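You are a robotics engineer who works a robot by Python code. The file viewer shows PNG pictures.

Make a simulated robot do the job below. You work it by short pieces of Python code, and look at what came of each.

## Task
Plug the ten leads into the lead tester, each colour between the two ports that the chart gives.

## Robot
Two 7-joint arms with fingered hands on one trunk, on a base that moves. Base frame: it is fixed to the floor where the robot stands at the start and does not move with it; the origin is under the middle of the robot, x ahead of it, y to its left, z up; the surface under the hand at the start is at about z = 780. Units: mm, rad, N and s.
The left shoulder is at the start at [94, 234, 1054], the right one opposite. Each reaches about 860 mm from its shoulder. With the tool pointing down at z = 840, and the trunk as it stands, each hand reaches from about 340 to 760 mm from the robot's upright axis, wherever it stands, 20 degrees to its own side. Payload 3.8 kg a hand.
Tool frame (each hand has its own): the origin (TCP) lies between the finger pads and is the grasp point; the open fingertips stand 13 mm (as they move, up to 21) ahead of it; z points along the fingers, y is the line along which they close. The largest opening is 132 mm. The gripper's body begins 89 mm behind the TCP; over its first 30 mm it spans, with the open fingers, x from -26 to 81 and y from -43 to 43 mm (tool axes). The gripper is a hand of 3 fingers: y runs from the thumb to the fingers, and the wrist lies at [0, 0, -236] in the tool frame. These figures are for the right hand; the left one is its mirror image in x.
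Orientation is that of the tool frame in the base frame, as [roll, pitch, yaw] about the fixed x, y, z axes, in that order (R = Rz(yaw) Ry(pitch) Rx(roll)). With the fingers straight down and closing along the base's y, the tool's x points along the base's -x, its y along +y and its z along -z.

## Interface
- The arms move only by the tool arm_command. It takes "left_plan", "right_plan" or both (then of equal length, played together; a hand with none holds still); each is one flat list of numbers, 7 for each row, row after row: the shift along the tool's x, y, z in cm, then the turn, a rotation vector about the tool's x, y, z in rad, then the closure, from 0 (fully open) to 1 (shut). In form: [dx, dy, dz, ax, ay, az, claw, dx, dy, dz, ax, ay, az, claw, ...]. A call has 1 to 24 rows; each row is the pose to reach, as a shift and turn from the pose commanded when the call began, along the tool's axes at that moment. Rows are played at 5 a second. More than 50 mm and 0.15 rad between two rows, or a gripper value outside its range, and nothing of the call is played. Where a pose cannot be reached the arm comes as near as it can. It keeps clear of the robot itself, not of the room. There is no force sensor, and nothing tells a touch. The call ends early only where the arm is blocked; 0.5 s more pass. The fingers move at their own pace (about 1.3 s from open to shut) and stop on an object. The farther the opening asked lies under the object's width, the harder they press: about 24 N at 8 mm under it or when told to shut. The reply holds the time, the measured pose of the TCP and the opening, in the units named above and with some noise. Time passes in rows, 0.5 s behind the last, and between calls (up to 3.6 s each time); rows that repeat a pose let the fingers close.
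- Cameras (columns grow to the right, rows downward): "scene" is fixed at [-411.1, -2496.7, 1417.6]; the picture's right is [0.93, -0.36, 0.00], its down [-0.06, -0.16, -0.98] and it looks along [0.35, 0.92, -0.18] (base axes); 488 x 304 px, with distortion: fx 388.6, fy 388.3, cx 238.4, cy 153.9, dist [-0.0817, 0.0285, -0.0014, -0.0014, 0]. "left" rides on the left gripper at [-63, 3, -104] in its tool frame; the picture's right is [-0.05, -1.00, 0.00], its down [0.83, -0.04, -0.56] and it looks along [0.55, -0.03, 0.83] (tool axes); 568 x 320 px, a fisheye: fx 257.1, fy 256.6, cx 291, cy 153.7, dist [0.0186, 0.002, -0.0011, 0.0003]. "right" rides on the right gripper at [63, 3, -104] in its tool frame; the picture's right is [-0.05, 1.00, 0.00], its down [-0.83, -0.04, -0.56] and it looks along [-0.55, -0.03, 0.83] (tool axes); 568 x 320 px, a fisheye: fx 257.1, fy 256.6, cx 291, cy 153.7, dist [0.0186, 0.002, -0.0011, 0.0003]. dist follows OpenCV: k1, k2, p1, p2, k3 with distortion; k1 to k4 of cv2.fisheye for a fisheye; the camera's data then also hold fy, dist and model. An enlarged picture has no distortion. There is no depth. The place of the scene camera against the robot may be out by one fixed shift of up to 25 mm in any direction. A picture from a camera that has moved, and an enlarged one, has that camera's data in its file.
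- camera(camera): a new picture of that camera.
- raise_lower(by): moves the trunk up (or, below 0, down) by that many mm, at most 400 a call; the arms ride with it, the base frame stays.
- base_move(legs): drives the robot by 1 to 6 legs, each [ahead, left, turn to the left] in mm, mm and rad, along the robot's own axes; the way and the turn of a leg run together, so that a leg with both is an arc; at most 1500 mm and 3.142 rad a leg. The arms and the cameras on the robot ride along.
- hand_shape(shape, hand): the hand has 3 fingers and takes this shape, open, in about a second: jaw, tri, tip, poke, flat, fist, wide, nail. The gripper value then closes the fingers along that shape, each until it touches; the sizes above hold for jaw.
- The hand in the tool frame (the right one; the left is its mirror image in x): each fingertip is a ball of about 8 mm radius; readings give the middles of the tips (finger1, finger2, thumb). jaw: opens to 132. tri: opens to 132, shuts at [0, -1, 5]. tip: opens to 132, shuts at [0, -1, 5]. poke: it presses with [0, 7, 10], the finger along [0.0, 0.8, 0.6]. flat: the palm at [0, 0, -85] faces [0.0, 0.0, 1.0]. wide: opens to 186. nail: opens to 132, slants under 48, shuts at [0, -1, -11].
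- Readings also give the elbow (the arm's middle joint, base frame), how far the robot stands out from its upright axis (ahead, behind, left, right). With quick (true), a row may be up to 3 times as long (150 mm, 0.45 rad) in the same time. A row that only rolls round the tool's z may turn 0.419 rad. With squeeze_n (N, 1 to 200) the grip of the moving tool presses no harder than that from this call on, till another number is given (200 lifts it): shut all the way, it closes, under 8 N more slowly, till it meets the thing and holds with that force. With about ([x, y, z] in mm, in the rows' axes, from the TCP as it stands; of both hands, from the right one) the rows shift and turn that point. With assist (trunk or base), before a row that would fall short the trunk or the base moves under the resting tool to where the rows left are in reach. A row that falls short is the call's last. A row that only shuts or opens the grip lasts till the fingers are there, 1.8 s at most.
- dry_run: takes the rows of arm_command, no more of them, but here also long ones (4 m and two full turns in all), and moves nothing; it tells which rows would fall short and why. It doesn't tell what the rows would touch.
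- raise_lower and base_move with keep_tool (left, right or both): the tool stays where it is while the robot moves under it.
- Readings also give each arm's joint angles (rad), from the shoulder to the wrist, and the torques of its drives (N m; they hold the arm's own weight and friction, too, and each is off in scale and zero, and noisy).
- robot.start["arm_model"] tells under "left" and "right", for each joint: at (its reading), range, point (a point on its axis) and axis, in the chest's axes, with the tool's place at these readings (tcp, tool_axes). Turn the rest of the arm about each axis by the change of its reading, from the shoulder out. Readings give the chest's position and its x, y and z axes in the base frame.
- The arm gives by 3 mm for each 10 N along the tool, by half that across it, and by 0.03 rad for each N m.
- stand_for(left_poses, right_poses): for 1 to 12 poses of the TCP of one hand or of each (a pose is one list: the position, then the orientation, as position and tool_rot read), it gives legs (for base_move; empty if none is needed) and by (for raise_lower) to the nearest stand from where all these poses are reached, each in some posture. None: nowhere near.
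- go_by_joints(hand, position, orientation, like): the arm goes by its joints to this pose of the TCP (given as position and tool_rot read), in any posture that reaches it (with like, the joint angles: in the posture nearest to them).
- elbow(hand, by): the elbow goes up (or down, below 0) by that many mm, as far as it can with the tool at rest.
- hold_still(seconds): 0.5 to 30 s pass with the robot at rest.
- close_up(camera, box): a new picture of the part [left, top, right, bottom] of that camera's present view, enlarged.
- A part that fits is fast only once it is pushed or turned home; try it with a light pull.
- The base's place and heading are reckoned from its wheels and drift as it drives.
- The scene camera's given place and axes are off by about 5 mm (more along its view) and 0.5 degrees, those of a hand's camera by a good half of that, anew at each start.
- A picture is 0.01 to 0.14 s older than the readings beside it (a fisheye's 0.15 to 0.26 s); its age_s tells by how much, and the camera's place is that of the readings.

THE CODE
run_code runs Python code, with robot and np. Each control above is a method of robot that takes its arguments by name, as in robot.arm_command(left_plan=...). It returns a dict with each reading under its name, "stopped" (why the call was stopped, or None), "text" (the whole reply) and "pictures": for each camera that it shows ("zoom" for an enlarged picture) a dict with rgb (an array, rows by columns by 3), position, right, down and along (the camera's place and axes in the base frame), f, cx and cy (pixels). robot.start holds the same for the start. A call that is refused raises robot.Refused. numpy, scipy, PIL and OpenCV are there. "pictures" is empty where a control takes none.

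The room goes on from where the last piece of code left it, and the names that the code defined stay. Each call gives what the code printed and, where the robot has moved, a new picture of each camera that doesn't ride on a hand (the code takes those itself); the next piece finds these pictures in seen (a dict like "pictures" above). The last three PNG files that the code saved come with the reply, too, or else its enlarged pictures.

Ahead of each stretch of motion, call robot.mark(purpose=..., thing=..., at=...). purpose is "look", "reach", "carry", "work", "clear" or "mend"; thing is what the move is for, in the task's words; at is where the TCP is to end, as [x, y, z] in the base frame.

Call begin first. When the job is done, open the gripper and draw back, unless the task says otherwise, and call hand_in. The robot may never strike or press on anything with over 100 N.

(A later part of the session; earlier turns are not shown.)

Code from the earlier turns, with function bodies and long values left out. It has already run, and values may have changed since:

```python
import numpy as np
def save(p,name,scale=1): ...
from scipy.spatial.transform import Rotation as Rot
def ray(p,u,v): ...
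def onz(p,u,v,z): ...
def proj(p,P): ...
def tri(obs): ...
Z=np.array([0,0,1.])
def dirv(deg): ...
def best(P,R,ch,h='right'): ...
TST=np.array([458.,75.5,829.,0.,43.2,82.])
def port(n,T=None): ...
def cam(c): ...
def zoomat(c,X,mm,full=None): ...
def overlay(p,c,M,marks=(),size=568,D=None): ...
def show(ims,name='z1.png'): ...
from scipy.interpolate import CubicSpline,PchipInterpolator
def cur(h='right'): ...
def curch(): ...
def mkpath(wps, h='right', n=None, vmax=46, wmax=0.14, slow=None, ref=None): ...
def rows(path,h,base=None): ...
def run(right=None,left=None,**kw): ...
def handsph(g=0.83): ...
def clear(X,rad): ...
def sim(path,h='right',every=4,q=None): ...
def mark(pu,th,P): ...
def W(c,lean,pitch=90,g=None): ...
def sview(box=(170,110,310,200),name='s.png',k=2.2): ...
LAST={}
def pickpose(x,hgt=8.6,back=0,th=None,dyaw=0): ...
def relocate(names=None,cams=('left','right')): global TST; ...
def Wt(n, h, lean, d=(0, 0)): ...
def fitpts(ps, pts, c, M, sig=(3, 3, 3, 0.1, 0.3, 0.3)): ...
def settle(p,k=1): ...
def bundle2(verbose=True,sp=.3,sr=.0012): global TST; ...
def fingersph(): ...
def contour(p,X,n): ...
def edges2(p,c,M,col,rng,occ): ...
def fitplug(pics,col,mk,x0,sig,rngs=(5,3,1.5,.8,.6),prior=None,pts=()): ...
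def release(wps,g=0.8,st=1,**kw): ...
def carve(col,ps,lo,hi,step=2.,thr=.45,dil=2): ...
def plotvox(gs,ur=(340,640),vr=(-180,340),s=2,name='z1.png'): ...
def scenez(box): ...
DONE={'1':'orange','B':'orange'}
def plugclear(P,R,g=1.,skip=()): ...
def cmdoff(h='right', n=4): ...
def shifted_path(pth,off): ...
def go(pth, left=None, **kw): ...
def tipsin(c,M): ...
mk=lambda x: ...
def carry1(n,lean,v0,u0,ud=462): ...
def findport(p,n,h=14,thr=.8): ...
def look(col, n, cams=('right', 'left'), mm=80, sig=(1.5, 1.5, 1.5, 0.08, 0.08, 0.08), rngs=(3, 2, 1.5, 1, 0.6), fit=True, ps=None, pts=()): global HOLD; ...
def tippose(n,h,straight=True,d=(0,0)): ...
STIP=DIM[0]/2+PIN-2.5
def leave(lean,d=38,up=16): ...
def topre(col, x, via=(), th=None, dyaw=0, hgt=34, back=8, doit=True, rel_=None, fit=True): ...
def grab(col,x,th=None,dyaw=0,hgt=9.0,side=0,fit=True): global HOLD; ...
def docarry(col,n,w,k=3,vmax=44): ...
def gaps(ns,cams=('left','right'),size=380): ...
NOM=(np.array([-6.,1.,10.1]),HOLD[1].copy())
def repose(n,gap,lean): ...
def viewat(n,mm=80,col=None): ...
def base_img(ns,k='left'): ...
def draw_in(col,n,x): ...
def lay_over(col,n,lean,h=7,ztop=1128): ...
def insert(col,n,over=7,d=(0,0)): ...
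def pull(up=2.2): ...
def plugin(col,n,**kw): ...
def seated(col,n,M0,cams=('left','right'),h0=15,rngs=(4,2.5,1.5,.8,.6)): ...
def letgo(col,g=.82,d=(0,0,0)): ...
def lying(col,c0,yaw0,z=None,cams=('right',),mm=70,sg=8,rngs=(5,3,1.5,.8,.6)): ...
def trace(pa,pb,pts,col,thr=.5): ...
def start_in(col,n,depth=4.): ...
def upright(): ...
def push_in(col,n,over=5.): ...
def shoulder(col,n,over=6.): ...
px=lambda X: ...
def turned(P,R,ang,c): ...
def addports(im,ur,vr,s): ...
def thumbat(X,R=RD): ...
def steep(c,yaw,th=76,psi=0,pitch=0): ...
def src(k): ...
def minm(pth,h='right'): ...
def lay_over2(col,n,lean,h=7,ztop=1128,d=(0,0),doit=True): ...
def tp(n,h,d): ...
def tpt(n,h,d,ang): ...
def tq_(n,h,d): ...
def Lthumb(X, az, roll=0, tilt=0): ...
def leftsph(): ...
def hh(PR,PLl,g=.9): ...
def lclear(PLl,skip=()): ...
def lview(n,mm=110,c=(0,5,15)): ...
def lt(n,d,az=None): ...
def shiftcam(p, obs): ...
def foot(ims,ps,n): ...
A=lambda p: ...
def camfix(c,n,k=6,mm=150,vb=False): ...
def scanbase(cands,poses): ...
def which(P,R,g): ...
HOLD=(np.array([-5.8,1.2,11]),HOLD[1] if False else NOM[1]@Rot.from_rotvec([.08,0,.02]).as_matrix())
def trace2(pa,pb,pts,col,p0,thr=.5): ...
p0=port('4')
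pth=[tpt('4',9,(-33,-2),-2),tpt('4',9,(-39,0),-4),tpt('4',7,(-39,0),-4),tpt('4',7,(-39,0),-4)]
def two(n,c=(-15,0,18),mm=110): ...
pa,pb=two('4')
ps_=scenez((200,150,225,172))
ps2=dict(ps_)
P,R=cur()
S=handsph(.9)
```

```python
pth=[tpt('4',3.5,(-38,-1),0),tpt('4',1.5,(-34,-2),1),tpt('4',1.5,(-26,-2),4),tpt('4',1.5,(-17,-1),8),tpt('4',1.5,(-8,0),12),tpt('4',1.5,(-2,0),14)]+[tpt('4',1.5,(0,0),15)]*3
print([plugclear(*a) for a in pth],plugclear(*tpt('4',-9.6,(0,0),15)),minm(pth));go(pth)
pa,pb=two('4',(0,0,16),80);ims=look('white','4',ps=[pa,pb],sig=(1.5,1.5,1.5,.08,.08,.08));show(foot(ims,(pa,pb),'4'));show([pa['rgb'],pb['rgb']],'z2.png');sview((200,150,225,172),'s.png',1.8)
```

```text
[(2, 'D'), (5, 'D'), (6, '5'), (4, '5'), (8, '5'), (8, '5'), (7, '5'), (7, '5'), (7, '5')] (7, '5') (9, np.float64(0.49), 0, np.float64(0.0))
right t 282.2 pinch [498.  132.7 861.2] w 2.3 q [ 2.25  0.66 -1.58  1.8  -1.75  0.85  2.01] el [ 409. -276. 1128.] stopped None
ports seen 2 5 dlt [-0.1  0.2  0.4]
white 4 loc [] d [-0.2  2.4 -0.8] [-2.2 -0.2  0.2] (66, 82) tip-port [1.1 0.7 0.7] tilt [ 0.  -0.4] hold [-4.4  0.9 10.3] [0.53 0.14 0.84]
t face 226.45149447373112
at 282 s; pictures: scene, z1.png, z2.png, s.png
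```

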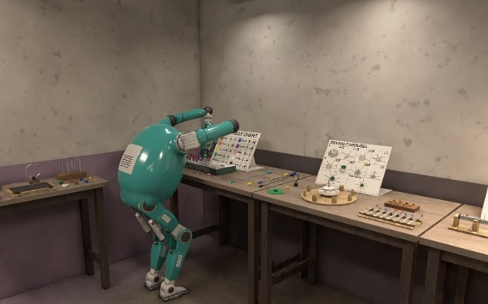

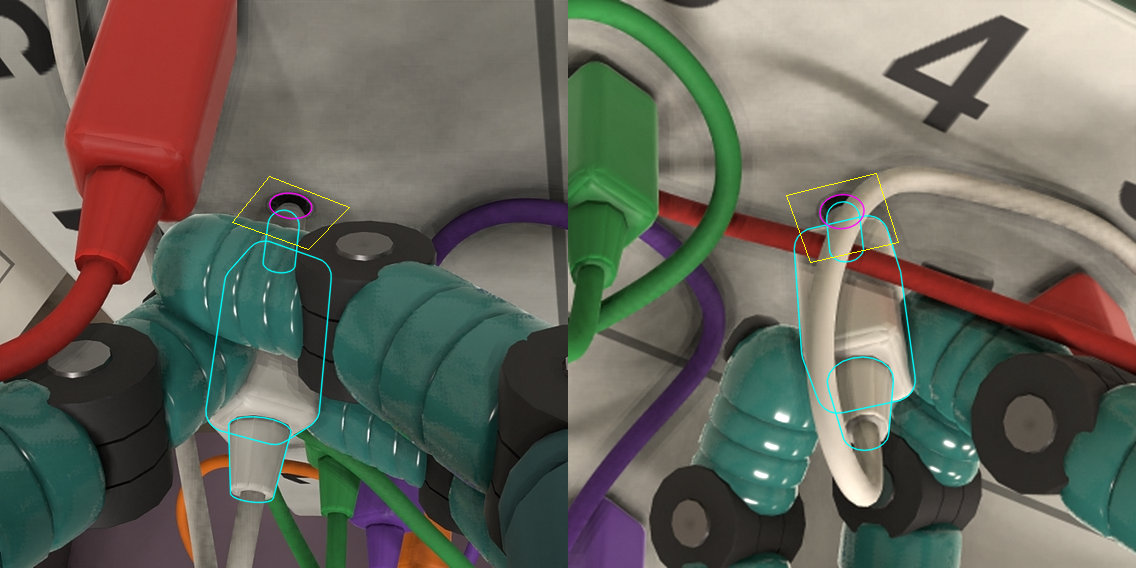

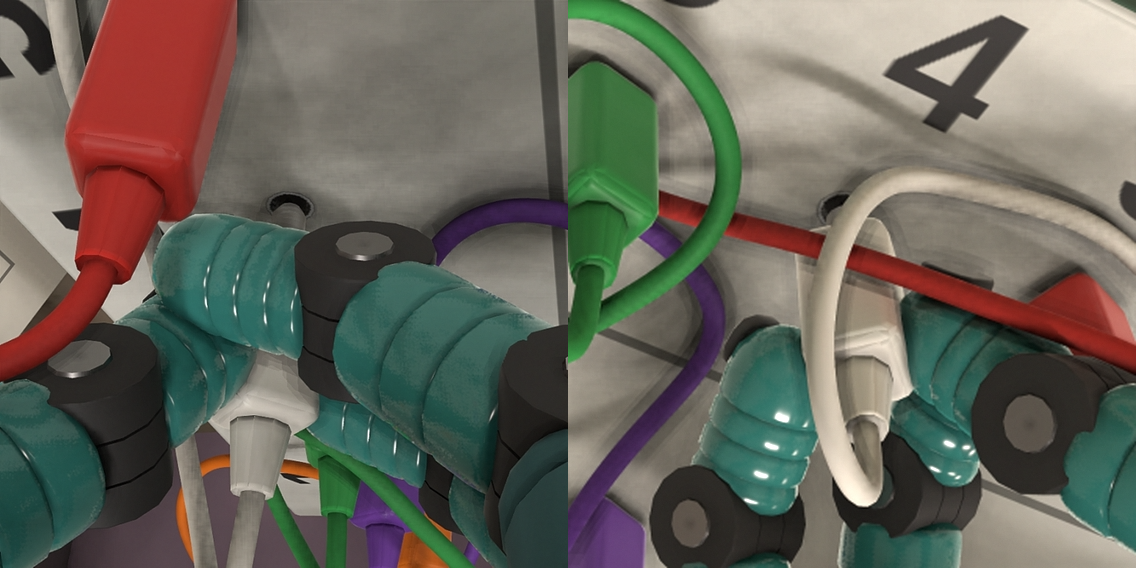

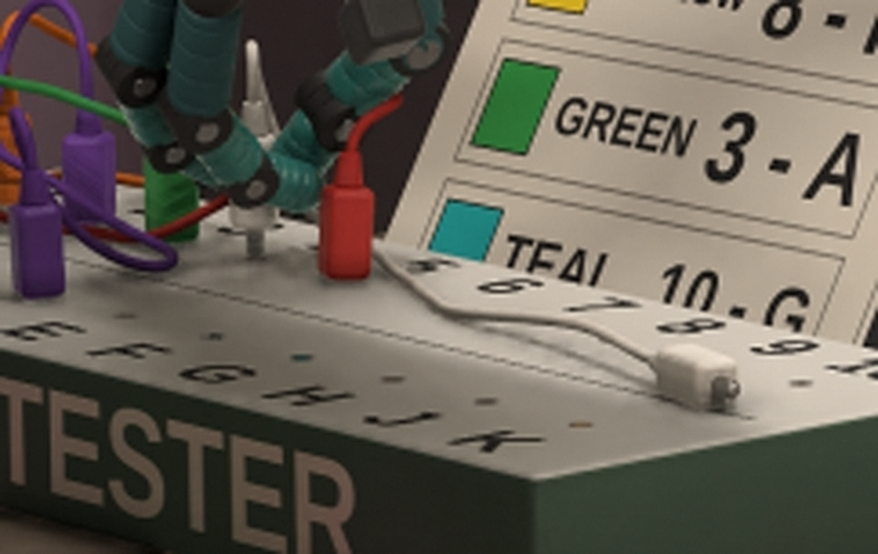

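```python
ims=look('white','4',ps=[pa,pb],sig=(1,1,1,.06,.06,.06),pts=[(0,STIP-2.5,290,221)]) if False else None
P,R=cur();HOLD=(HOLD[0]+R.T@np.array([-.6,.2,0]),HOLD[1])
ims=start_in('white','4',depth=4.5)
if LAST['seat'][0]<8:
    ims=push_in('white','4',over=6)
show(ims);sview((200,150,225,172),'s.png',1.8)
```

```text
right t 283.3 pinch [496.7 130.7 857. ] w 2.3 q [ 2.24  0.66 -1.58  1.81 -1.77  0.84  2.02] el [ 408. -278. 1125.] stopped None
start: lag [-0.8 -0.9  1. ] F [ 2.4 -0.6  3.7]
white 4 [(6, [-0.4, 0.8, 0.9]), (2, [1.3, -0.9, -0.0])] gap 7.89 off [ 0.4 -0.1] tilt [-1.5  4.6] (70, 81)
tips in plug frame (a,side,top): [[1.8, 13.2, 14.8], [-4.5, -12.8, 2.6], [-3.6, 10.4, 3.4]]
e [-0.7  2.1  0. ] off [ 0.4  0.3 -0.9]
right t 285.0 pinch [496.6 133.3 848.6] w 3.0 q [ 2.22  0.65 -1.58  1.81 -1.8   0.83  2.04] el [ 411. -281. 1120.] stopped None
F [ 2.5 -2.9 12.8]
white 4 [(6, [-0.7, -0.5, 1.9]), (2, [1.2, -1.6, -0.1])] gap 0.35 off [0.6 0.1] tilt [-0.6  1.6] (70, 84)
tips in plug frame (a,side,top): [[4.0, 13.0, 14.4], [-4.2, -11.6, 2.1], [-2.0, 10.4, 3.2]]
at 285 s; pictures: scene, z1.png, s.png
```

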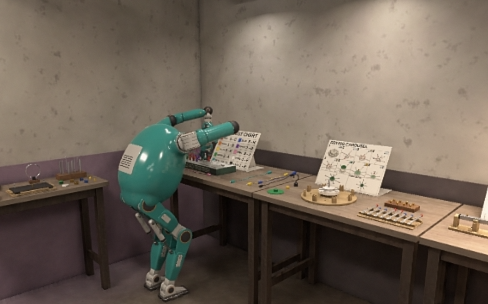

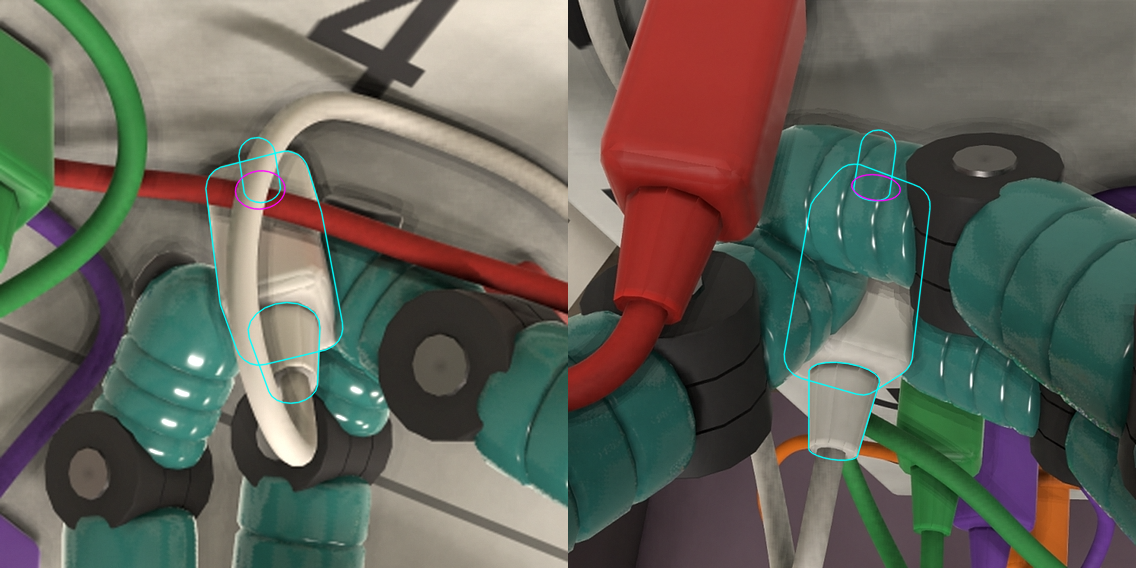

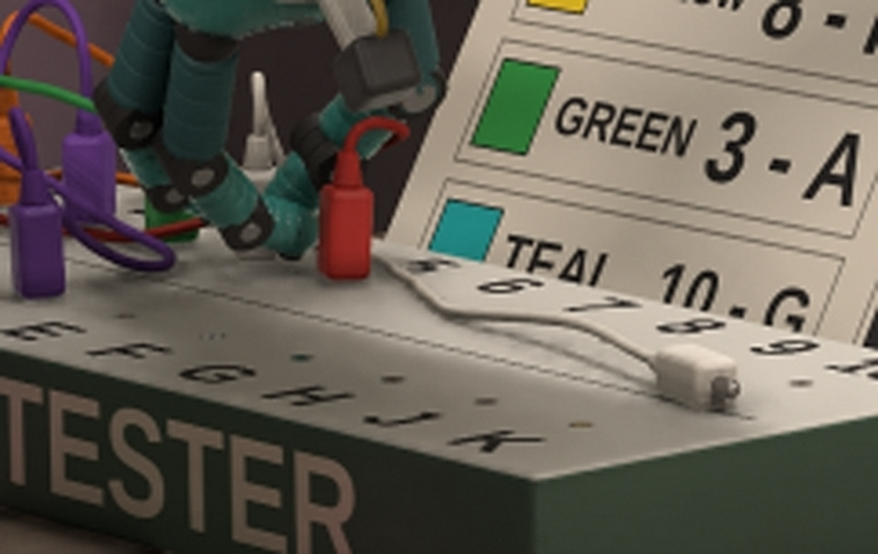

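```python
g=camfix('left','4',12)[0];p=g(zoomat('left',port('4')+Z*8,36));im=p['rgb'].astype(float);im=np.clip((im-60)*1.7,0,255).astype(np.uint8)
gp,c,M=LAST['seat'];q_=dict(p);q_['rgb']=im
show([im,overlay(q_,port('4')+Z*13.85,np.stack([-Z,np.cross(M[:,2]*[1,1,0],-Z),M[:,2]*[1,1,0]],1))],'z1.png');show(base_img(['4','3','5']),'z2.png')
```

```text
at 285 s; pictures: z1.png, z2.png
```

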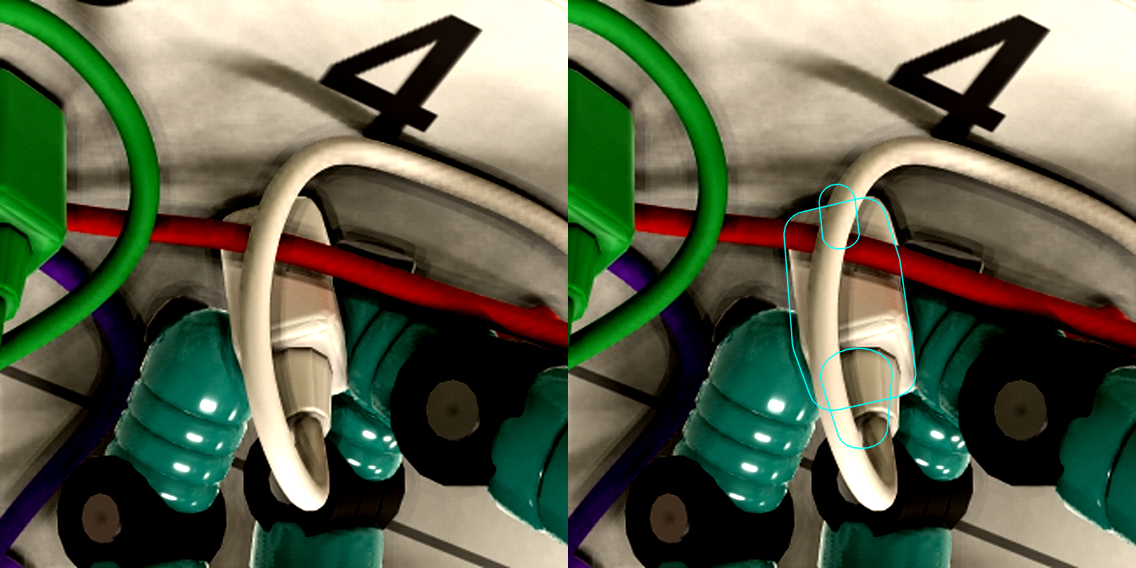

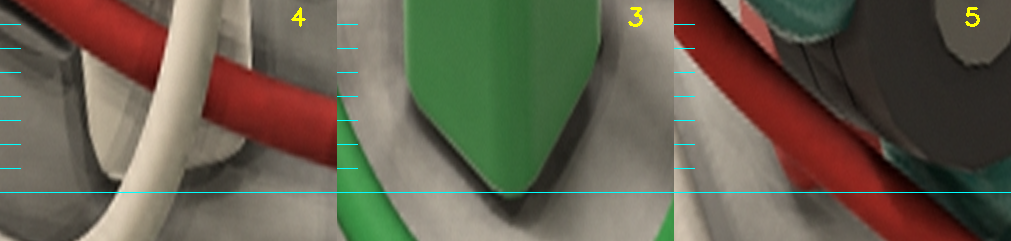

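```python
DONE['4']='white'
ps_=scenez((205,150,245,178));ps2=dict(ps_);ps2['position']=ps_['position']+[1.6,-1.4,3.2];save(ps_,'z1.png',2)
P,R=cur();P=P+Z*1
for az,dd,up in((200,14,10),(205,26,35),(215,10,12),(210,22,30),(190,12,14),(195,22,35)): print(az,dd,up,plugclear(P+dirv(az)*dd+Z*up,R,.82),plugclear(P+dirv(az)*dd*.5+Z*up*.5,R,.82))
```

```text
200 14 10 (-2, '4') (-3, '4')
205 26 35 (15, '5') (0, '4')
215 10 12 (-1, '4') (-2, '4')
210 22 30 (11, '5') (-1, '4')
190 12 14 (-4, '4') (-4, '4')
195 22 35 (11, '4') (-1, '4')
at 285 s; pictures: z1.png
```

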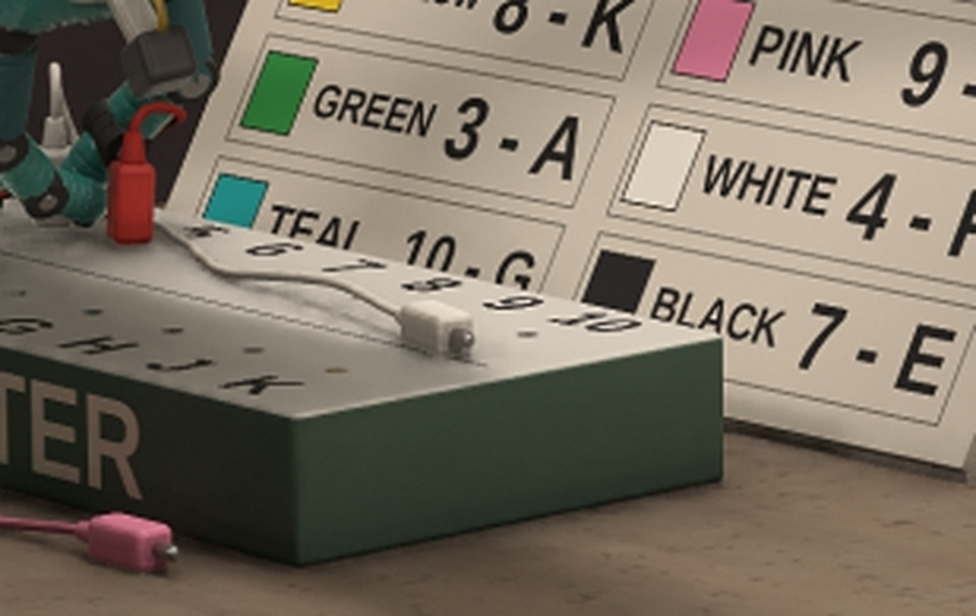

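```python
zt=TST[2]
ps2=shiftcam(ps_,[(port('K'),337/2,371/2),(port('J'),254/2,350/2),(port('H'),173/2,330/2),(port('10'),527/2,335/2)])
tip=onz(ps2,468/2,340/2,zt+7);tail=onz(ps2,385/2,311/2,zt+7);print(tip,tail);dv=tip-tail;x2=np.r_[(tip[:2]+tail[:2])/2,837.6,np.degrees(np.arctan2(dv[1],dv[0]))%360];print(x2)
letgo('white');P,R=cur()
via=[(P+dirv(225)*8+Z*14,R),(P+dirv(213)*24+Z*36,R),W([450,90,940],238,75),W([462,-20,925],(238+x2[3])/2,28)]
print([plugclear(*a) for a in mkpath(via)])
x2,ims=topre('white',x2,via)
if ims: show(ims+[zoomat('left',[470,110,850],200)['rgb']])
```

```text
cam shift [ 1.5 -1.3  3.1]
[ 457.25801248 -136.058021    838.59237071] [466.58898223 -83.03166566 838.59237071]
[ 461.92349736 -109.54484333  837.6         260.0199197 ]
right t 286.7 pinch [496.9 132.9 850.7] w 28.7 q [ 2.22  0.65 -1.6   1.8  -1.79  0.82  2.03] el [ 409. -278. 1125.] stopped None
[(4, '4'), (27, '5'), (56, '5'), (69, '5'), (72, '5'), (78, '5'), (85, '5'), (94, '5'), (99, None), (99, None), (99, None)]
17 rows; clearance {'table': (70, 0), 'tester': (19, 0), 'chart': (110, 14), 'wall': (305, 11), 'hook': (420, 0)}
every row is in reach
right t 290.2 pinch [463.3 -96.  864.2] w 22.8 q [ 2.46  0.21 -2.12  1.21 -1.04  1.96  1.02] el [ 380. -132. 1150.] stopped None
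white [ 462.3 -113.   837.5  257.6] (91, 103)
at 290 s; pictures: scene, z1.png
```

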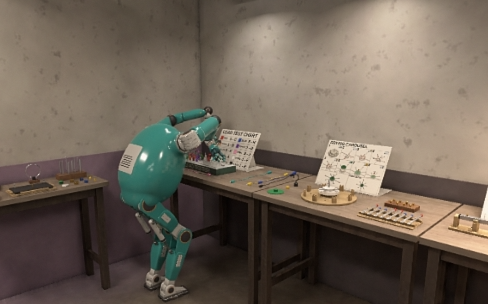

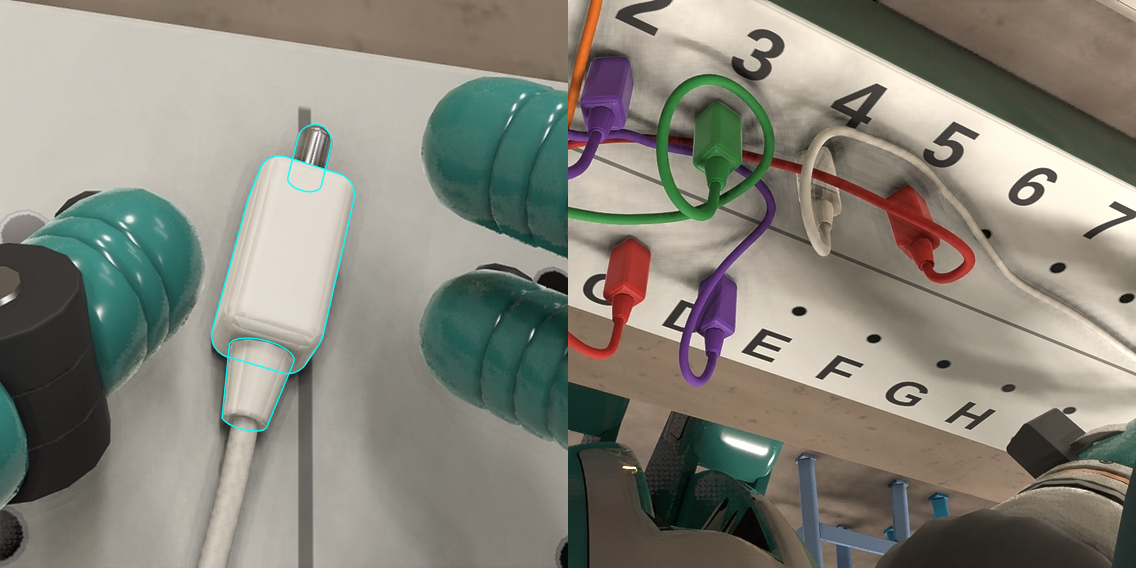

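```python
ims=grab('white',x2);print(LAST['gripok'],HOLD[0]);show(ims,'z2.png')
HOLD=(np.array([-5.2,1.5,11.2]),NOM[1]@Rot.from_rotvec([.1,0,.03]).as_matrix())
lean=262
w=[W([485,-90,895],258,20),W([540,-5,990],256,58),W([525,110,1055],255,88),W([450,180,1045],255,90),W([390,150,980],258,90),W([398,85,930],lean,90),Wt('F',35,lean),Wt('F',6,lean)]
pth=mkpath(w,vmax=40,wmax=.145,slow=3);sim(pth);print(minm(pth),[plugclear(*a) for a in pth[-7:]],min(hh(a,cur('left'))[0] for a in pth))
```

```text
right t 291.3 pinch [ 462.2 -107.   841.6] w 20.1 q [ 2.42  0.22 -2.14  1.21 -1.04  1.93  1.06] el [ 385. -136. 1136.] stopped None
err [ 1.7  0.9 -2.1]
right t 292.5 pinch [ 464.3 -106.8  838.5] w 12.4 q [ 2.41  0.21 -2.14  1.2  -1.05  1.93  1.05] el [ 386. -135. 1132.] stopped None
[[11.6, 0.9, -0.1], [-12.4, 14.8, 4.5], [0.5, -7.2, 0.4]] gap 9.8
white shift(a,side,top) [0.7 0.1 0. ] rot deg [ 0.5 -0.   3.3] (31, 31)
tips in plug frame (a,side,top): [[-1.1, 11.0, 16.4], [-8.2, -12.0, 1.9], [-7.7, 13.7, 4.6]]
True [-4.45076469  4.30437653 10.93097545]
3 [ 2.61  0.51 -1.99  1.35 -0.98  1.69  0.98] e0 m0.32 [ 373. -212. 1221.]
7 [ 2.53  0.69 -1.62  1.29 -1.04  1.52  0.99] e0 m0.43 [ 377. -270. 1217.]
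11 [ 2.44  0.71 -1.33  1.44 -1.17  1.18  1.22] e0 m0.53 [ 386. -280. 1198.]
15 [ 2.41  0.65 -1.28  1.82 -1.41  1.07  1.66] e0 m0.56 [ 392. -264. 1186.]
19 [ 2.12  0.95 -1.32  2.07 -1.4   0.96  1.27] e0 m0.45 [ 389. -374. 1117.]
23 [ 2.    0.95 -1.34  2.02 -1.39  0.94  1.06] e0 m0.50 [ 390. -383. 1083.]
24 rows; clearance {'table': (61, 0), 'tester': (9, 0), 'chart': (108, 0), 'wall': (270, 7), 'hook': (323, 23)}
(24, np.float64(0.18), 0, np.float64(0.0)) [(72, 'D'), (68, 'D'), (74, 'D'), (68, '5'), (62, '5'), (59, '5'), (58, '5')] 61.1
at 293 s; pictures: scene, z2.png
```

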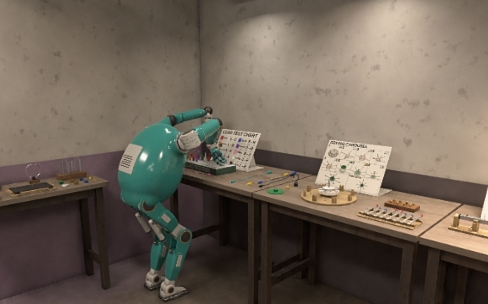

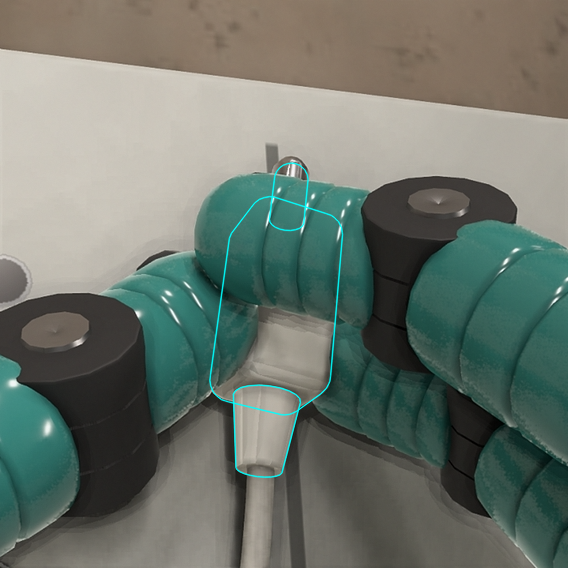

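```python
mark('carry','white lead',Wt('F',-9,lean)[0]);run(mkpath(w[:4],vmax=40))
show([zoomat('left',[470,130,900],300)['rgb']],'z1.png');sview((185,115,245,180),'s.png',1.7)
```

```text
right t 296.0 pinch [ 449.9  180.3 1045. ] w 8.0 q [ 2.71  0.64 -1.64  1.59 -0.98  0.87  1.36] el [ 349. -245. 1262.] stopped None
at 296 s; pictures: scene, z1.png, s.png
```

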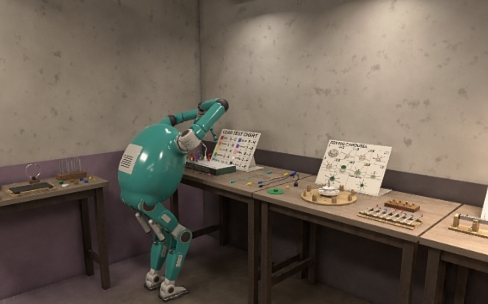

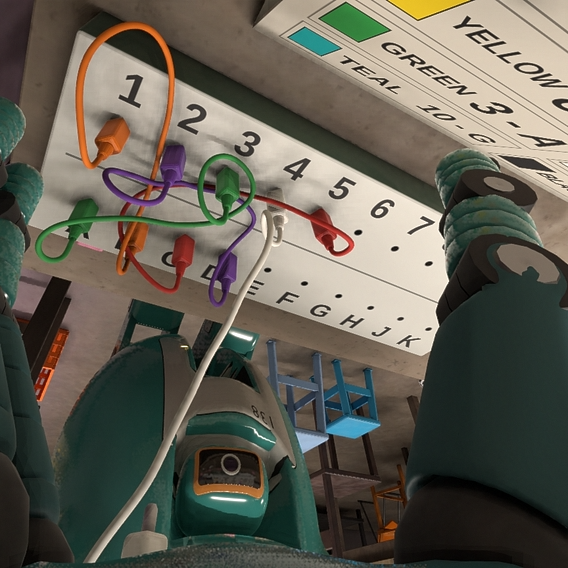

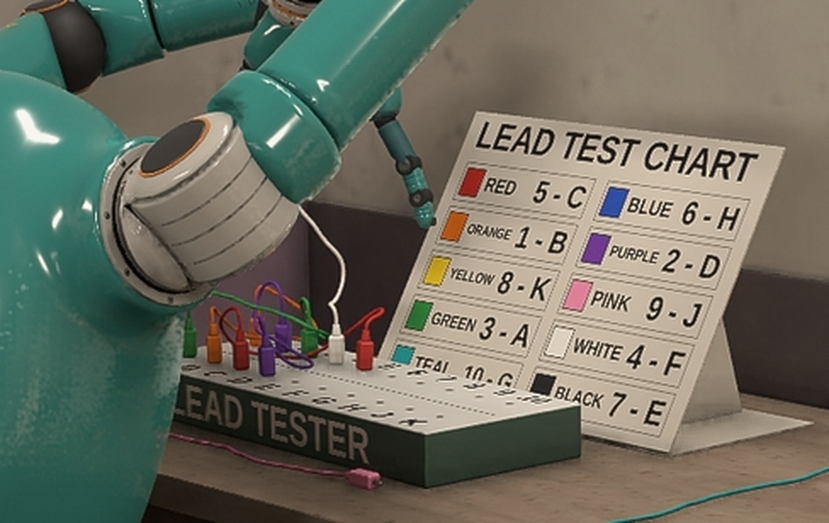

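```python
if docarry('white','F',w[4:],vmax=36):
    pa,pb=two('F',(0,0,18),85);ims=look('white','F',ps=[pa,pb],sig=(2,2,2,.1,.1,.1));show(foot(ims,(pa,pb),'F'));save(zoomat('left',[460,110,860],230),'z2.png',1.3);sview((190,135,240,178),'s.png',1.6)
```

```text
13 rows; clearance {'table': (68, 12), 'tester': (17, 12), 'chart': (175, 10), 'wall': (379, 7), 'hook': (339, 12)}
every row is in reach
right t 298.8 pinch [420.6  45.3 868.1] w 7.9 q [ 2.26  0.96 -1.66  2.02 -1.22  0.71  0.96] el [ 382. -373. 1149.] stopped None
ports seen 6 9 dlt [ 0.2  0.  -0.1]
white F loc [] d [ 0.7 -0.4  0.3] [-3.7  0.7 -0.1] (87, 94) tip-port [ 1.4 -1.9  5.9] tilt [-0.   0.8] hold [-4.8  2.2 11.7] [0.51 0.16 0.84]
t face 265.89787293349224
at 299 s; pictures: scene, z1.png, z2.png, s.png
```

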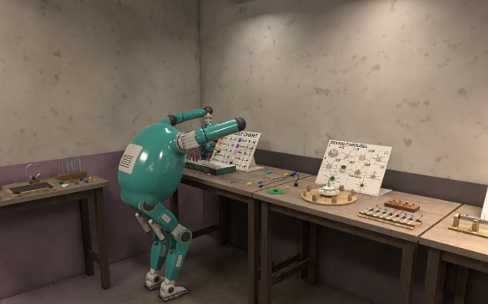

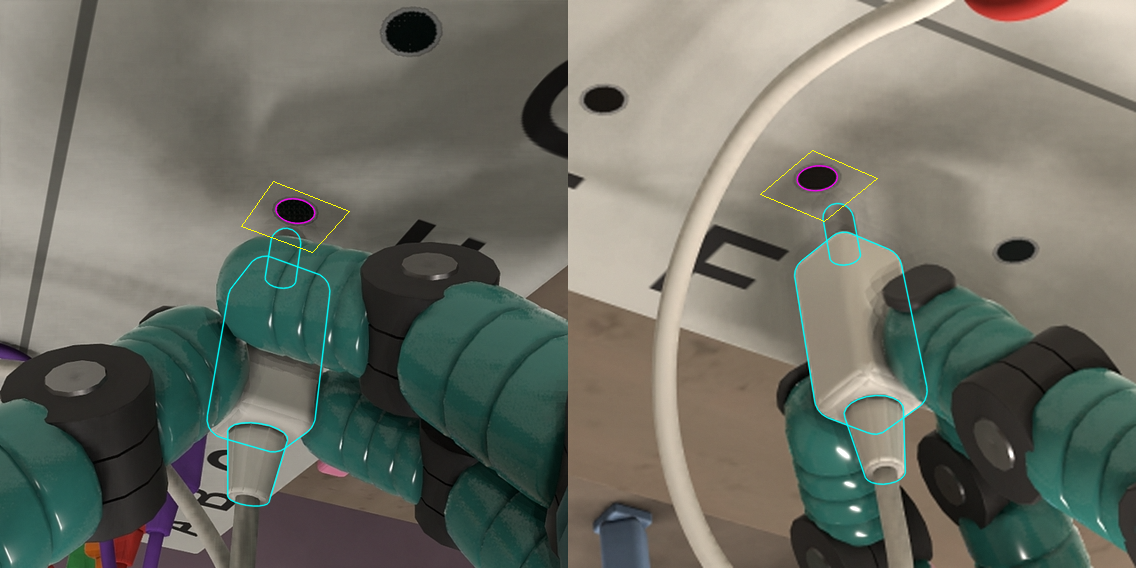

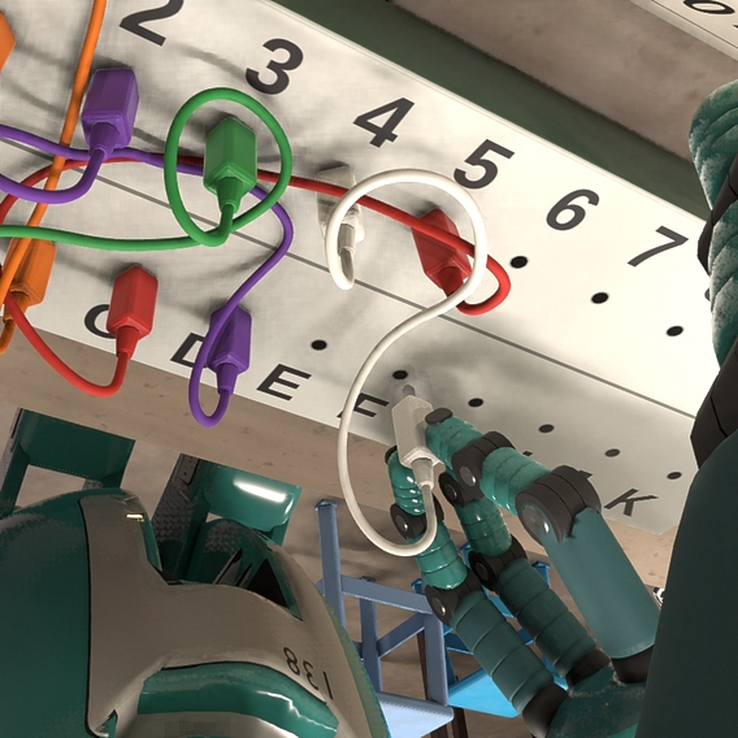

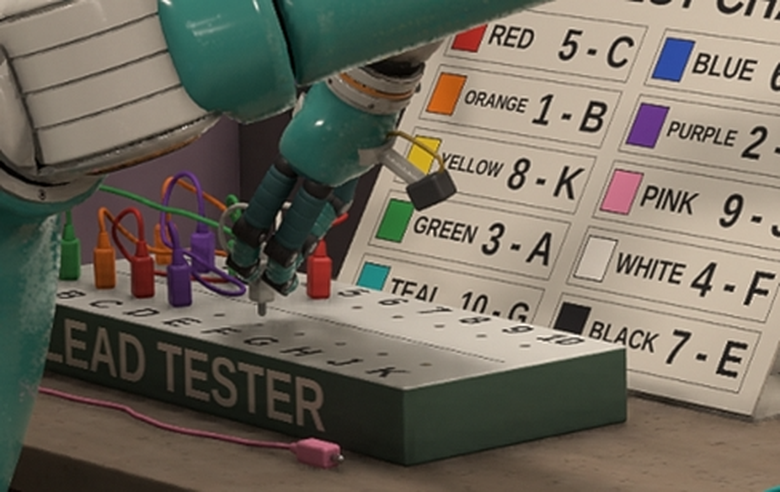

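```python
ims=start_in('white','F',depth=4.5)
if LAST['seat'][0]<8:
    ims=push_in('white','F',over=6)
show(ims)
```

```text
right t 300.7 pinch [418.6  50.1 859. ] w 6.4 q [ 2.28  0.94 -1.7   2.01 -1.22  0.68  0.97] el [ 385. -361. 1151.] stopped None
start: lag [-0.6  2.5  1.1] F [ 0.5 -0.3  3.2]
white F [(8, [-1.2, -0.3, -0.0]), (4, [0.9, -1.1, 1.1])] gap 7.29 off [0.2 0.4] tilt [-1.1 -2. ] (84, 94)
tips in plug frame (a,side,top): [[-0.8, 10.3, 17.0], [-7.4, -12.9, 3.2], [-6.5, 11.2, 3.6]]
e [-0.6 -1.   0. ] off [-0.9 -0.5 -1.9]
right t 302.2 pinch [418.5  49.1 851.1] w 6.4 q [ 2.26  0.94 -1.71  2.02 -1.24  0.66  0.98] el [ 386. -363. 1147.] stopped None
F [ 1.5 -0.8  9.7]
white F [(6, [-1.0, -0.4, -0.2]), (5, [0.6, -1.5, -0.1])] gap 0.13 off [0.1 0.2] tilt [-0.5 -0.3] (86, 95)
tips in plug frame (a,side,top): [[0.3, 11.4, 17.5], [-5.7, -12.6, 3.5], [-6.3, 12.0, 4.3]]
at 302 s; pictures: scene, z1.png
```

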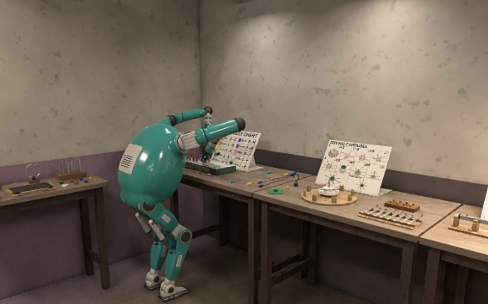

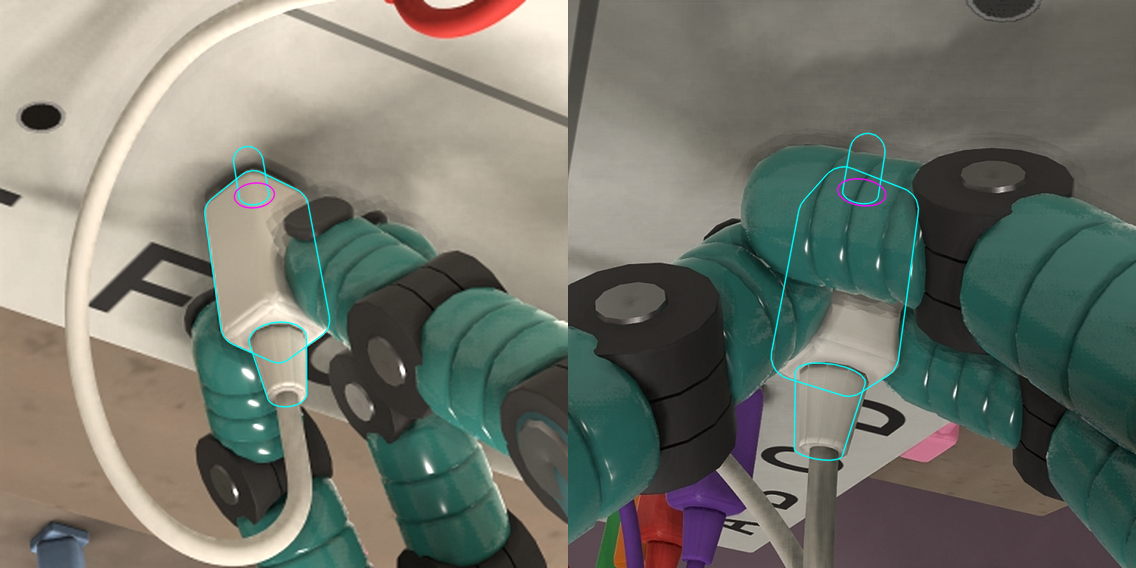

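```python
DONE['F']='white'
ch=curch();S=np.vstack([handsph(.85),[0,45,-120,18]])
for yaw in(215,235,255,275,295,315,335):
    print('yaw',yaw)
    for u in(330,380,430,480,530):
        row=[]
        for v in(-190,-215,-240,-265,-290,-315):
            P_,R_=pickpose([u,v,787.4,yaw],9);X=S[:,:3]@R_.T+P_;c=clear(X,S[:,3]);m=min(c['tester'],c['chart'])
            if m>3:
                b=best(P_,R_,ch);row.append('%3d/%.2f'%(m,b[0][2]) if b else '%3d/ -- '%m)
            else: row.append('   x    ')
        print('  u',u,' '.join(row))
```

```text
yaw 215
  u 330    x        x        x      15/0.29  33/0.28  50/0.27
  u 380    x        x        x      15/0.23  33/0.23  50/0.22
  u 430    x        x        x      15/0.17  28/0.17  28/0.17
  u 480    x        x        x        x        x        x    
  u 530    x        x        x        x        x        x    
yaw 235
  u 330    x        x        x       3/0.30  12/0.29  26/0.28
  u 380    x        x        x       3/0.26  12/0.26  26/0.25
  u 430    x        x        x       3/0.21  12/0.22  26/0.22
  u 480    x        x        x       3/0.16  12/0.17  28/0.18
  u 530    x        x        x        x        x        x    
yaw 255
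  u 330    x        x        x        x       4/0.31  16/0.29
  u 380    x        x        x        x       4/0.28  16/0.27
  u 430    x        x        x        x       4/0.26  16/0.26
  u 480    x        x        x        x       4/0.24  16/0.24
  u 530    x        x        x        x       9/0.22  18/0.22
yaw 275
  u 330    x        x        x        x       9/0.22  22/0.18
  u 380    x        x        x        x        x      13/0.28
  u 430    x        x        x        x        x      13/0.27
  u 480    x        x        x        x        x      13/0.27
  u 530    x        x        x        x        x      13/0.28
yaw 295
  u 330    x        x       3/0.14  20/0.08  38/0.02  52/ -- 
  u 380    x        x        x        x       4/0.14  21/0.10
  u 430    x        x        x        x        x      18/0.24
  u 480    x        x        x        x        x      18/0.27
  u 530    x        x        x        x        x      18/0.30
yaw 315
  u 330  20/0.08  24/0.01  28/ --   36/ --   54/ --   75/ -- 
  u 380    x        x        x      10/ --   33/ --   52/ -- 
  u 430    x        x        x        x      12/0.05  33/0.01
  u 480    x        x        x        x      12/0.19  33/0.15
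  u 530    x        x        x        x      12/0.30  33/0.30
yaw 335
  u 330  26/ --   37/ --   49/ --   61/ --   76/ --   94/ -- 
  u 380    x        x       5/ --   25/ --   49/ --   73/ -- 
  u 430    x        x        x      20/ --   42/ --   65/ -- 
  u 480    x        x        x      15/0.02  37/0.00  60/ -- 
  u 530    x        x        x      15/0.17  37/0.15  60/0.11
at 302 s; pictures: none, as the robot has not moved
```

```python
letgo('white');P,R=cur()
x=np.array([374,-575,787.4,185.])
via=[leave(262,36,22),W([410,-150,930],245,70),W([400,-400,915],210,35),W([388,-545,860],190,10)]
print([plugclear(*a) for a in mkpath(via)[:4]])
x,ims=topre('black',x,via)
if ims: pr=cam('right');show(ims+[zoomat('left',[450,80,860],200)['rgb']]);save(pr,'z2.png',1.5)
```

```text
right t 304.1 pinch [419.   48.5 851.5] w 23.5 q [ 2.26  0.94 -1.71  2.01 -1.24  0.67  0.97] el [ 385. -366. 1149.] stopped None
[(9, 'F'), (50, 'F'), (91, 'F'), (99, None)]
22 rows; clearance {'table': (26, 21), 'tester': (12, 0), 'chart': (172, 0), 'wall': (228, 21), 'hook': (63, 21)}
every row is in reach
right t 308.8 pinch [ 383.5 -575.6  816.8] w 23.2 q [ 1.96  1.27 -2.2   0.88 -1.1   2.01  0.93] el [ 324. -480. 1085.] stopped None
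black [ 374.8 -574.7  787.4  188.7] (75, 84)
at 309 s; pictures: scene, z1.png, z2.png
```

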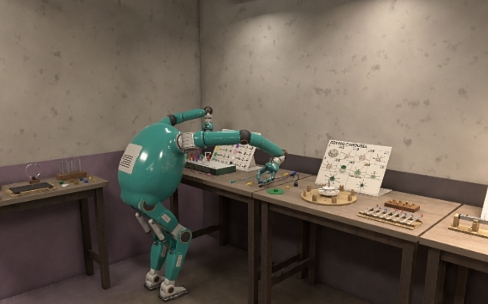

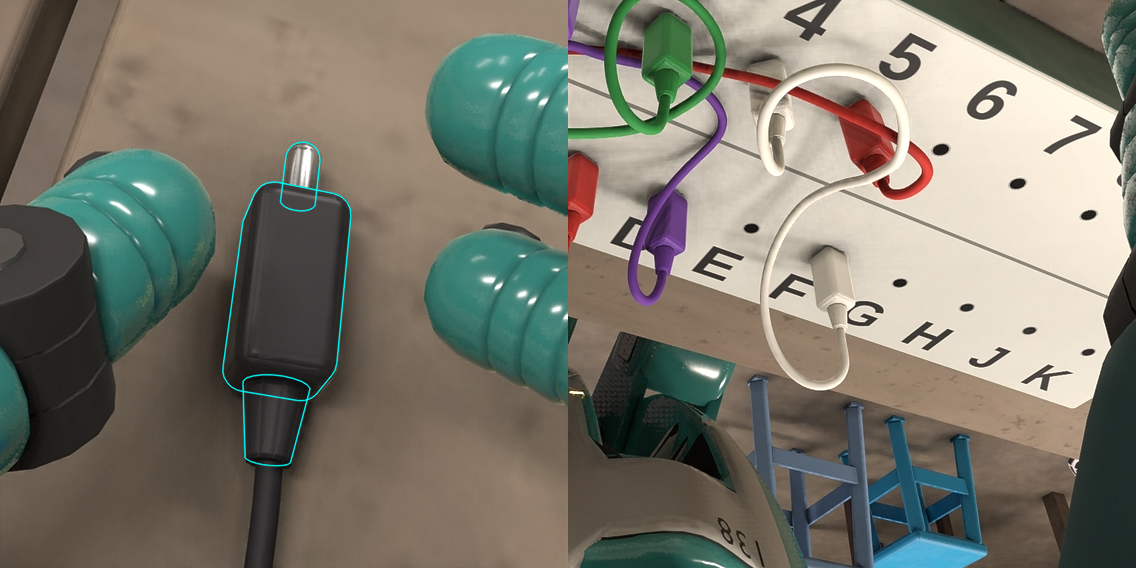

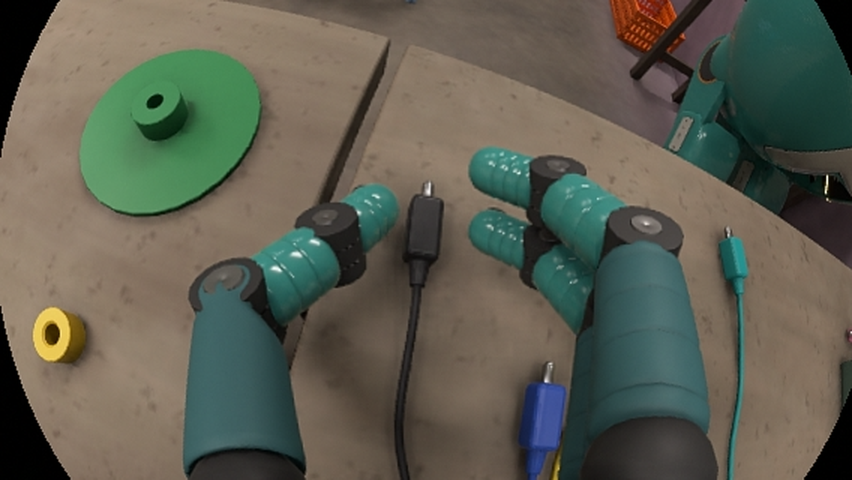

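```python
ims=grab('black',x);print(LAST['gripok'],HOLD[0]);show(ims,'z2.png')
g=camfix('left','E',10)[0];pb=g(zoomat('left',port('E')+[30,-15,40],190));show([pb['rgb']],'z1.png')
ps_=scenez((198,144,226,172));save(ps_,'s.png',1.8)
for n in 'EGHJK': print(n,np.round(proj(ps_,port(n))*1.8))
```

```text
right t 310.0 pinch [ 380.5 -573.4  792. ] w 20.7 q [ 1.93  1.26 -2.2   0.94 -1.12  1.94  0.93] el [ 326. -479. 1078.] stopped None
err [ 1.2 -0.2 -2.6]
right t 311.5 pinch [ 382.3 -573.8  790.2] w 9.9 q [ 1.92  1.25 -2.19  0.92 -1.12  1.94  0.92] el [ 329. -477. 1074.] stopped None
[[12.0, 5.5, 1.7], [-11.5, 12.7, 4.5], [0.7, -11.0, 2.0]] gap 10.8
black shift(a,side,top) [-0.2  0.8 -0.1] rot deg [-6.8 -0.   0.8] (30, 40)
tips in plug frame (a,side,top): [[0.6, 0.7, 20.1], [-7.9, -13.9, 2.1], [-7.8, 12.5, 6.3]]
True [-4.46271156  0.34865957 12.12061736]
E [209. 357.]
G [347. 390.]
H [419. 408.]
J [492. 425.]
K [566. 444.]
at 312 s; pictures: scene, z2.png, z1.png, s.png
```

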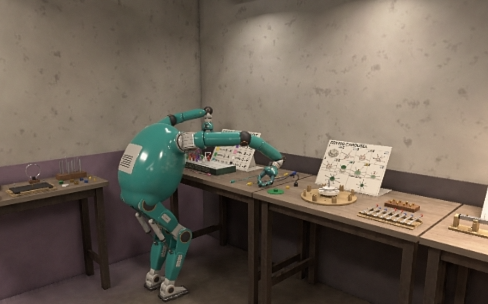

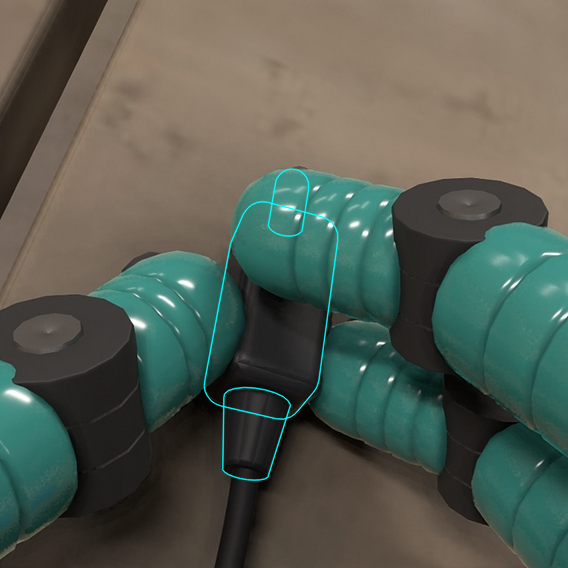

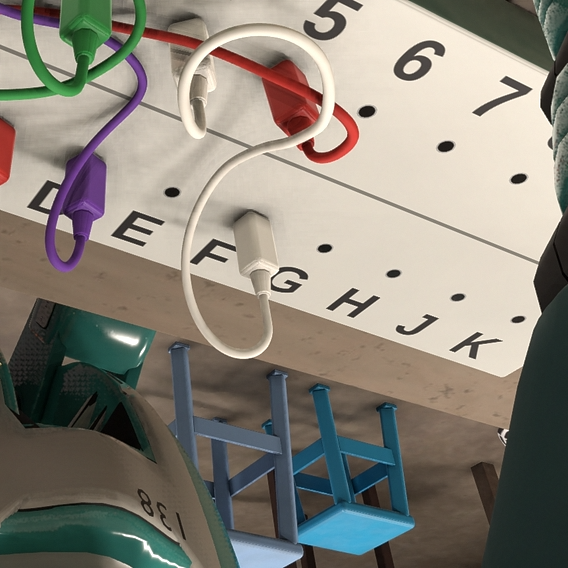

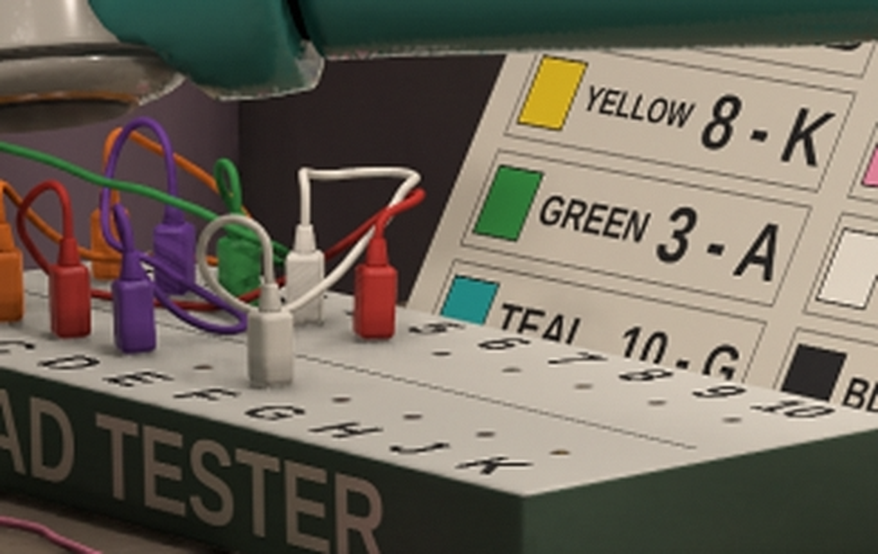

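```python
ps2=shiftcam(ps_,[(port(n),u/1.8,v/1.8) for n,u,v in(('E',203,368),('G',341,400),('H',412,417),('J',485,434),('K',560,453),('6',441,353))])
def match(pa,la,pb,lb,p0,N=24):
    # two polylines of one cable, same direction; dynamic-time-warp on ray distance
    def res(l,n):
        l=np.array(l,float);s=np.r_[0,np.cumsum(np.linalg.norm(np.diff(l,axis=0),axis=1))];return CubicSpline(s,l)(np.linspace(0,s[-1],n))
    A=res(la,120);B=res(lb,120);da=np.array([ray(pa,*a) for a in A]);db=np.array([ray(pb,*b) for b in B]);da/=np.linalg.norm(da,axis=1)[:,None];db/=np.linalg.norm(db,axis=1)[:,None]
    w_=pb['position']-pa['position'];n=np.cross(da[:,None],db[None]);D=np.abs(n@w_)/np.linalg.norm(n,axis=2)
    C=np.full((121,121),1e9);C[0,0]=0
    for i in range(120):
        for j in range(120): C[i+1,j+1]=D[i,j]**2+min(C[i,j],C[i,j+1]+.3,C[i+1,j]+.3)
    i=j=120;o=[]
    while i>0 and j>0:
        o.append((i-1,j-1));k=np.argmin([C[i-1,j-1],C[i-1,j]+.3,C[i,j-1]+.3]);i,j=((i-1,j-1),(i-1,j),(i,j-1))[k]
    o=o[::-1];X=[tri([(pa,*A[i]),(pb,*B[j])])[0]-p0 for i,j in o[::max(1,len(o)//N)]];print(np.round(X).astype(int).tolist());return np.array(X)
Xw=match(ps2,np.array([(269,280),(265,245),(240,218),(212,228),(202,258),(215,290),(250,308),(300,302),(350,260),(395,205),(416,178),(395,172),(350,172),(310,172),(304,190),(305,225)])/1.8,pb,[(264,293),(268,330),(245,354),(210,338),(188,285),(192,225),(222,172),(270,147),(315,127),(329,90),(305,42),(255,28),(205,48),(185,95),(195,133),(199,105)],port('E'))
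```

```text
cam shift [ 1.9 -1.2  3.2]
[[2, -41, 38], [-2, -46, 44], [-2, -42, 54], [-6, -36, 61], [-11, -28, 60], [-12, -19, 53], [-6, -10, 47], [-3, -7, 36], [5, -3, 28], [15, -1, 22], [28, 1, 18], [39, 1, 17], [50, 1, 20], [60, 1, 24], [69, 2, 29], [78, 4, 35], [86, 6, 41], [98, 9, 47], [112, 17, 51], [122, 26, 51], [128, 37, 52], [127, 47, 52], [123, 54, 52], [117, 59, 52], [109, 62, 53], [99, 60, 55], [87, 50, 54], [81, 44, 51], [78, 40, 41]]
at 312 s; pictures: none, as the robot has not moved
```

```python
HOLD=(np.array([-5.2,1.,11.5]),NOM[1]@Rot.from_rotvec([.05,0,.02]).as_matrix())
w=[W([386,-572,850],190,14),W([405,-566,950],203,46),W([420,-555,1040],220,76),W([425,-545,1085],230,88)]
pth=mkpath(w,vmax=32);print(minm(pth));sim(pth,every=3);txt=robot.dry_run(right_plan=rows(pth,'right'))['text'].split('\n')[0];print(txt)
if 'every row' in txt:
    mark('carry','black lead',Wt('E',-9,230)[0]);run(pth);sview((235,110,325,200),'s.png',1.7)
```

```text
(14, np.float64(0.11), 0, np.float64(0.0))
2 [ 2.32  1.57 -2.22  1.3  -1.22  1.86  1.04] e0 m0.14 [ 250. -522. 1153.]
5 [ 2.55  1.87 -2.03  1.55 -1.38  1.87  0.99] e0 m0.14 [ 166. -555. 1154.]
8 [ 2.33  2.04 -1.56  1.61 -1.3   1.8   0.78] e0 m0.21 [ 112. -566. 1144.]
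11 [ 2.13  2.13 -1.29  1.5  -1.05  1.69  0.45] e0 m0.31 [  83. -565. 1151.]
13 [ 2.    2.11 -1.15  1.37 -0.88  1.71  0.28] e0 m0.30 [  87. -563. 1159.]
14 rows; clearance {'table': (16, 0), 'tester': (306, 0), 'chart': (301, 0), 'wall': (244, 0), 'hook': (73, 0)}
every row is in reach
right t 314.9 pinch [ 422.5 -546.5 1085.4] w 8.7 q [ 2.67  2.1  -1.64  1.38 -1.05  1.81  0.35] el [ 100. -569. 1128.] stopped None
at 315 s; pictures: scene, s.png
```

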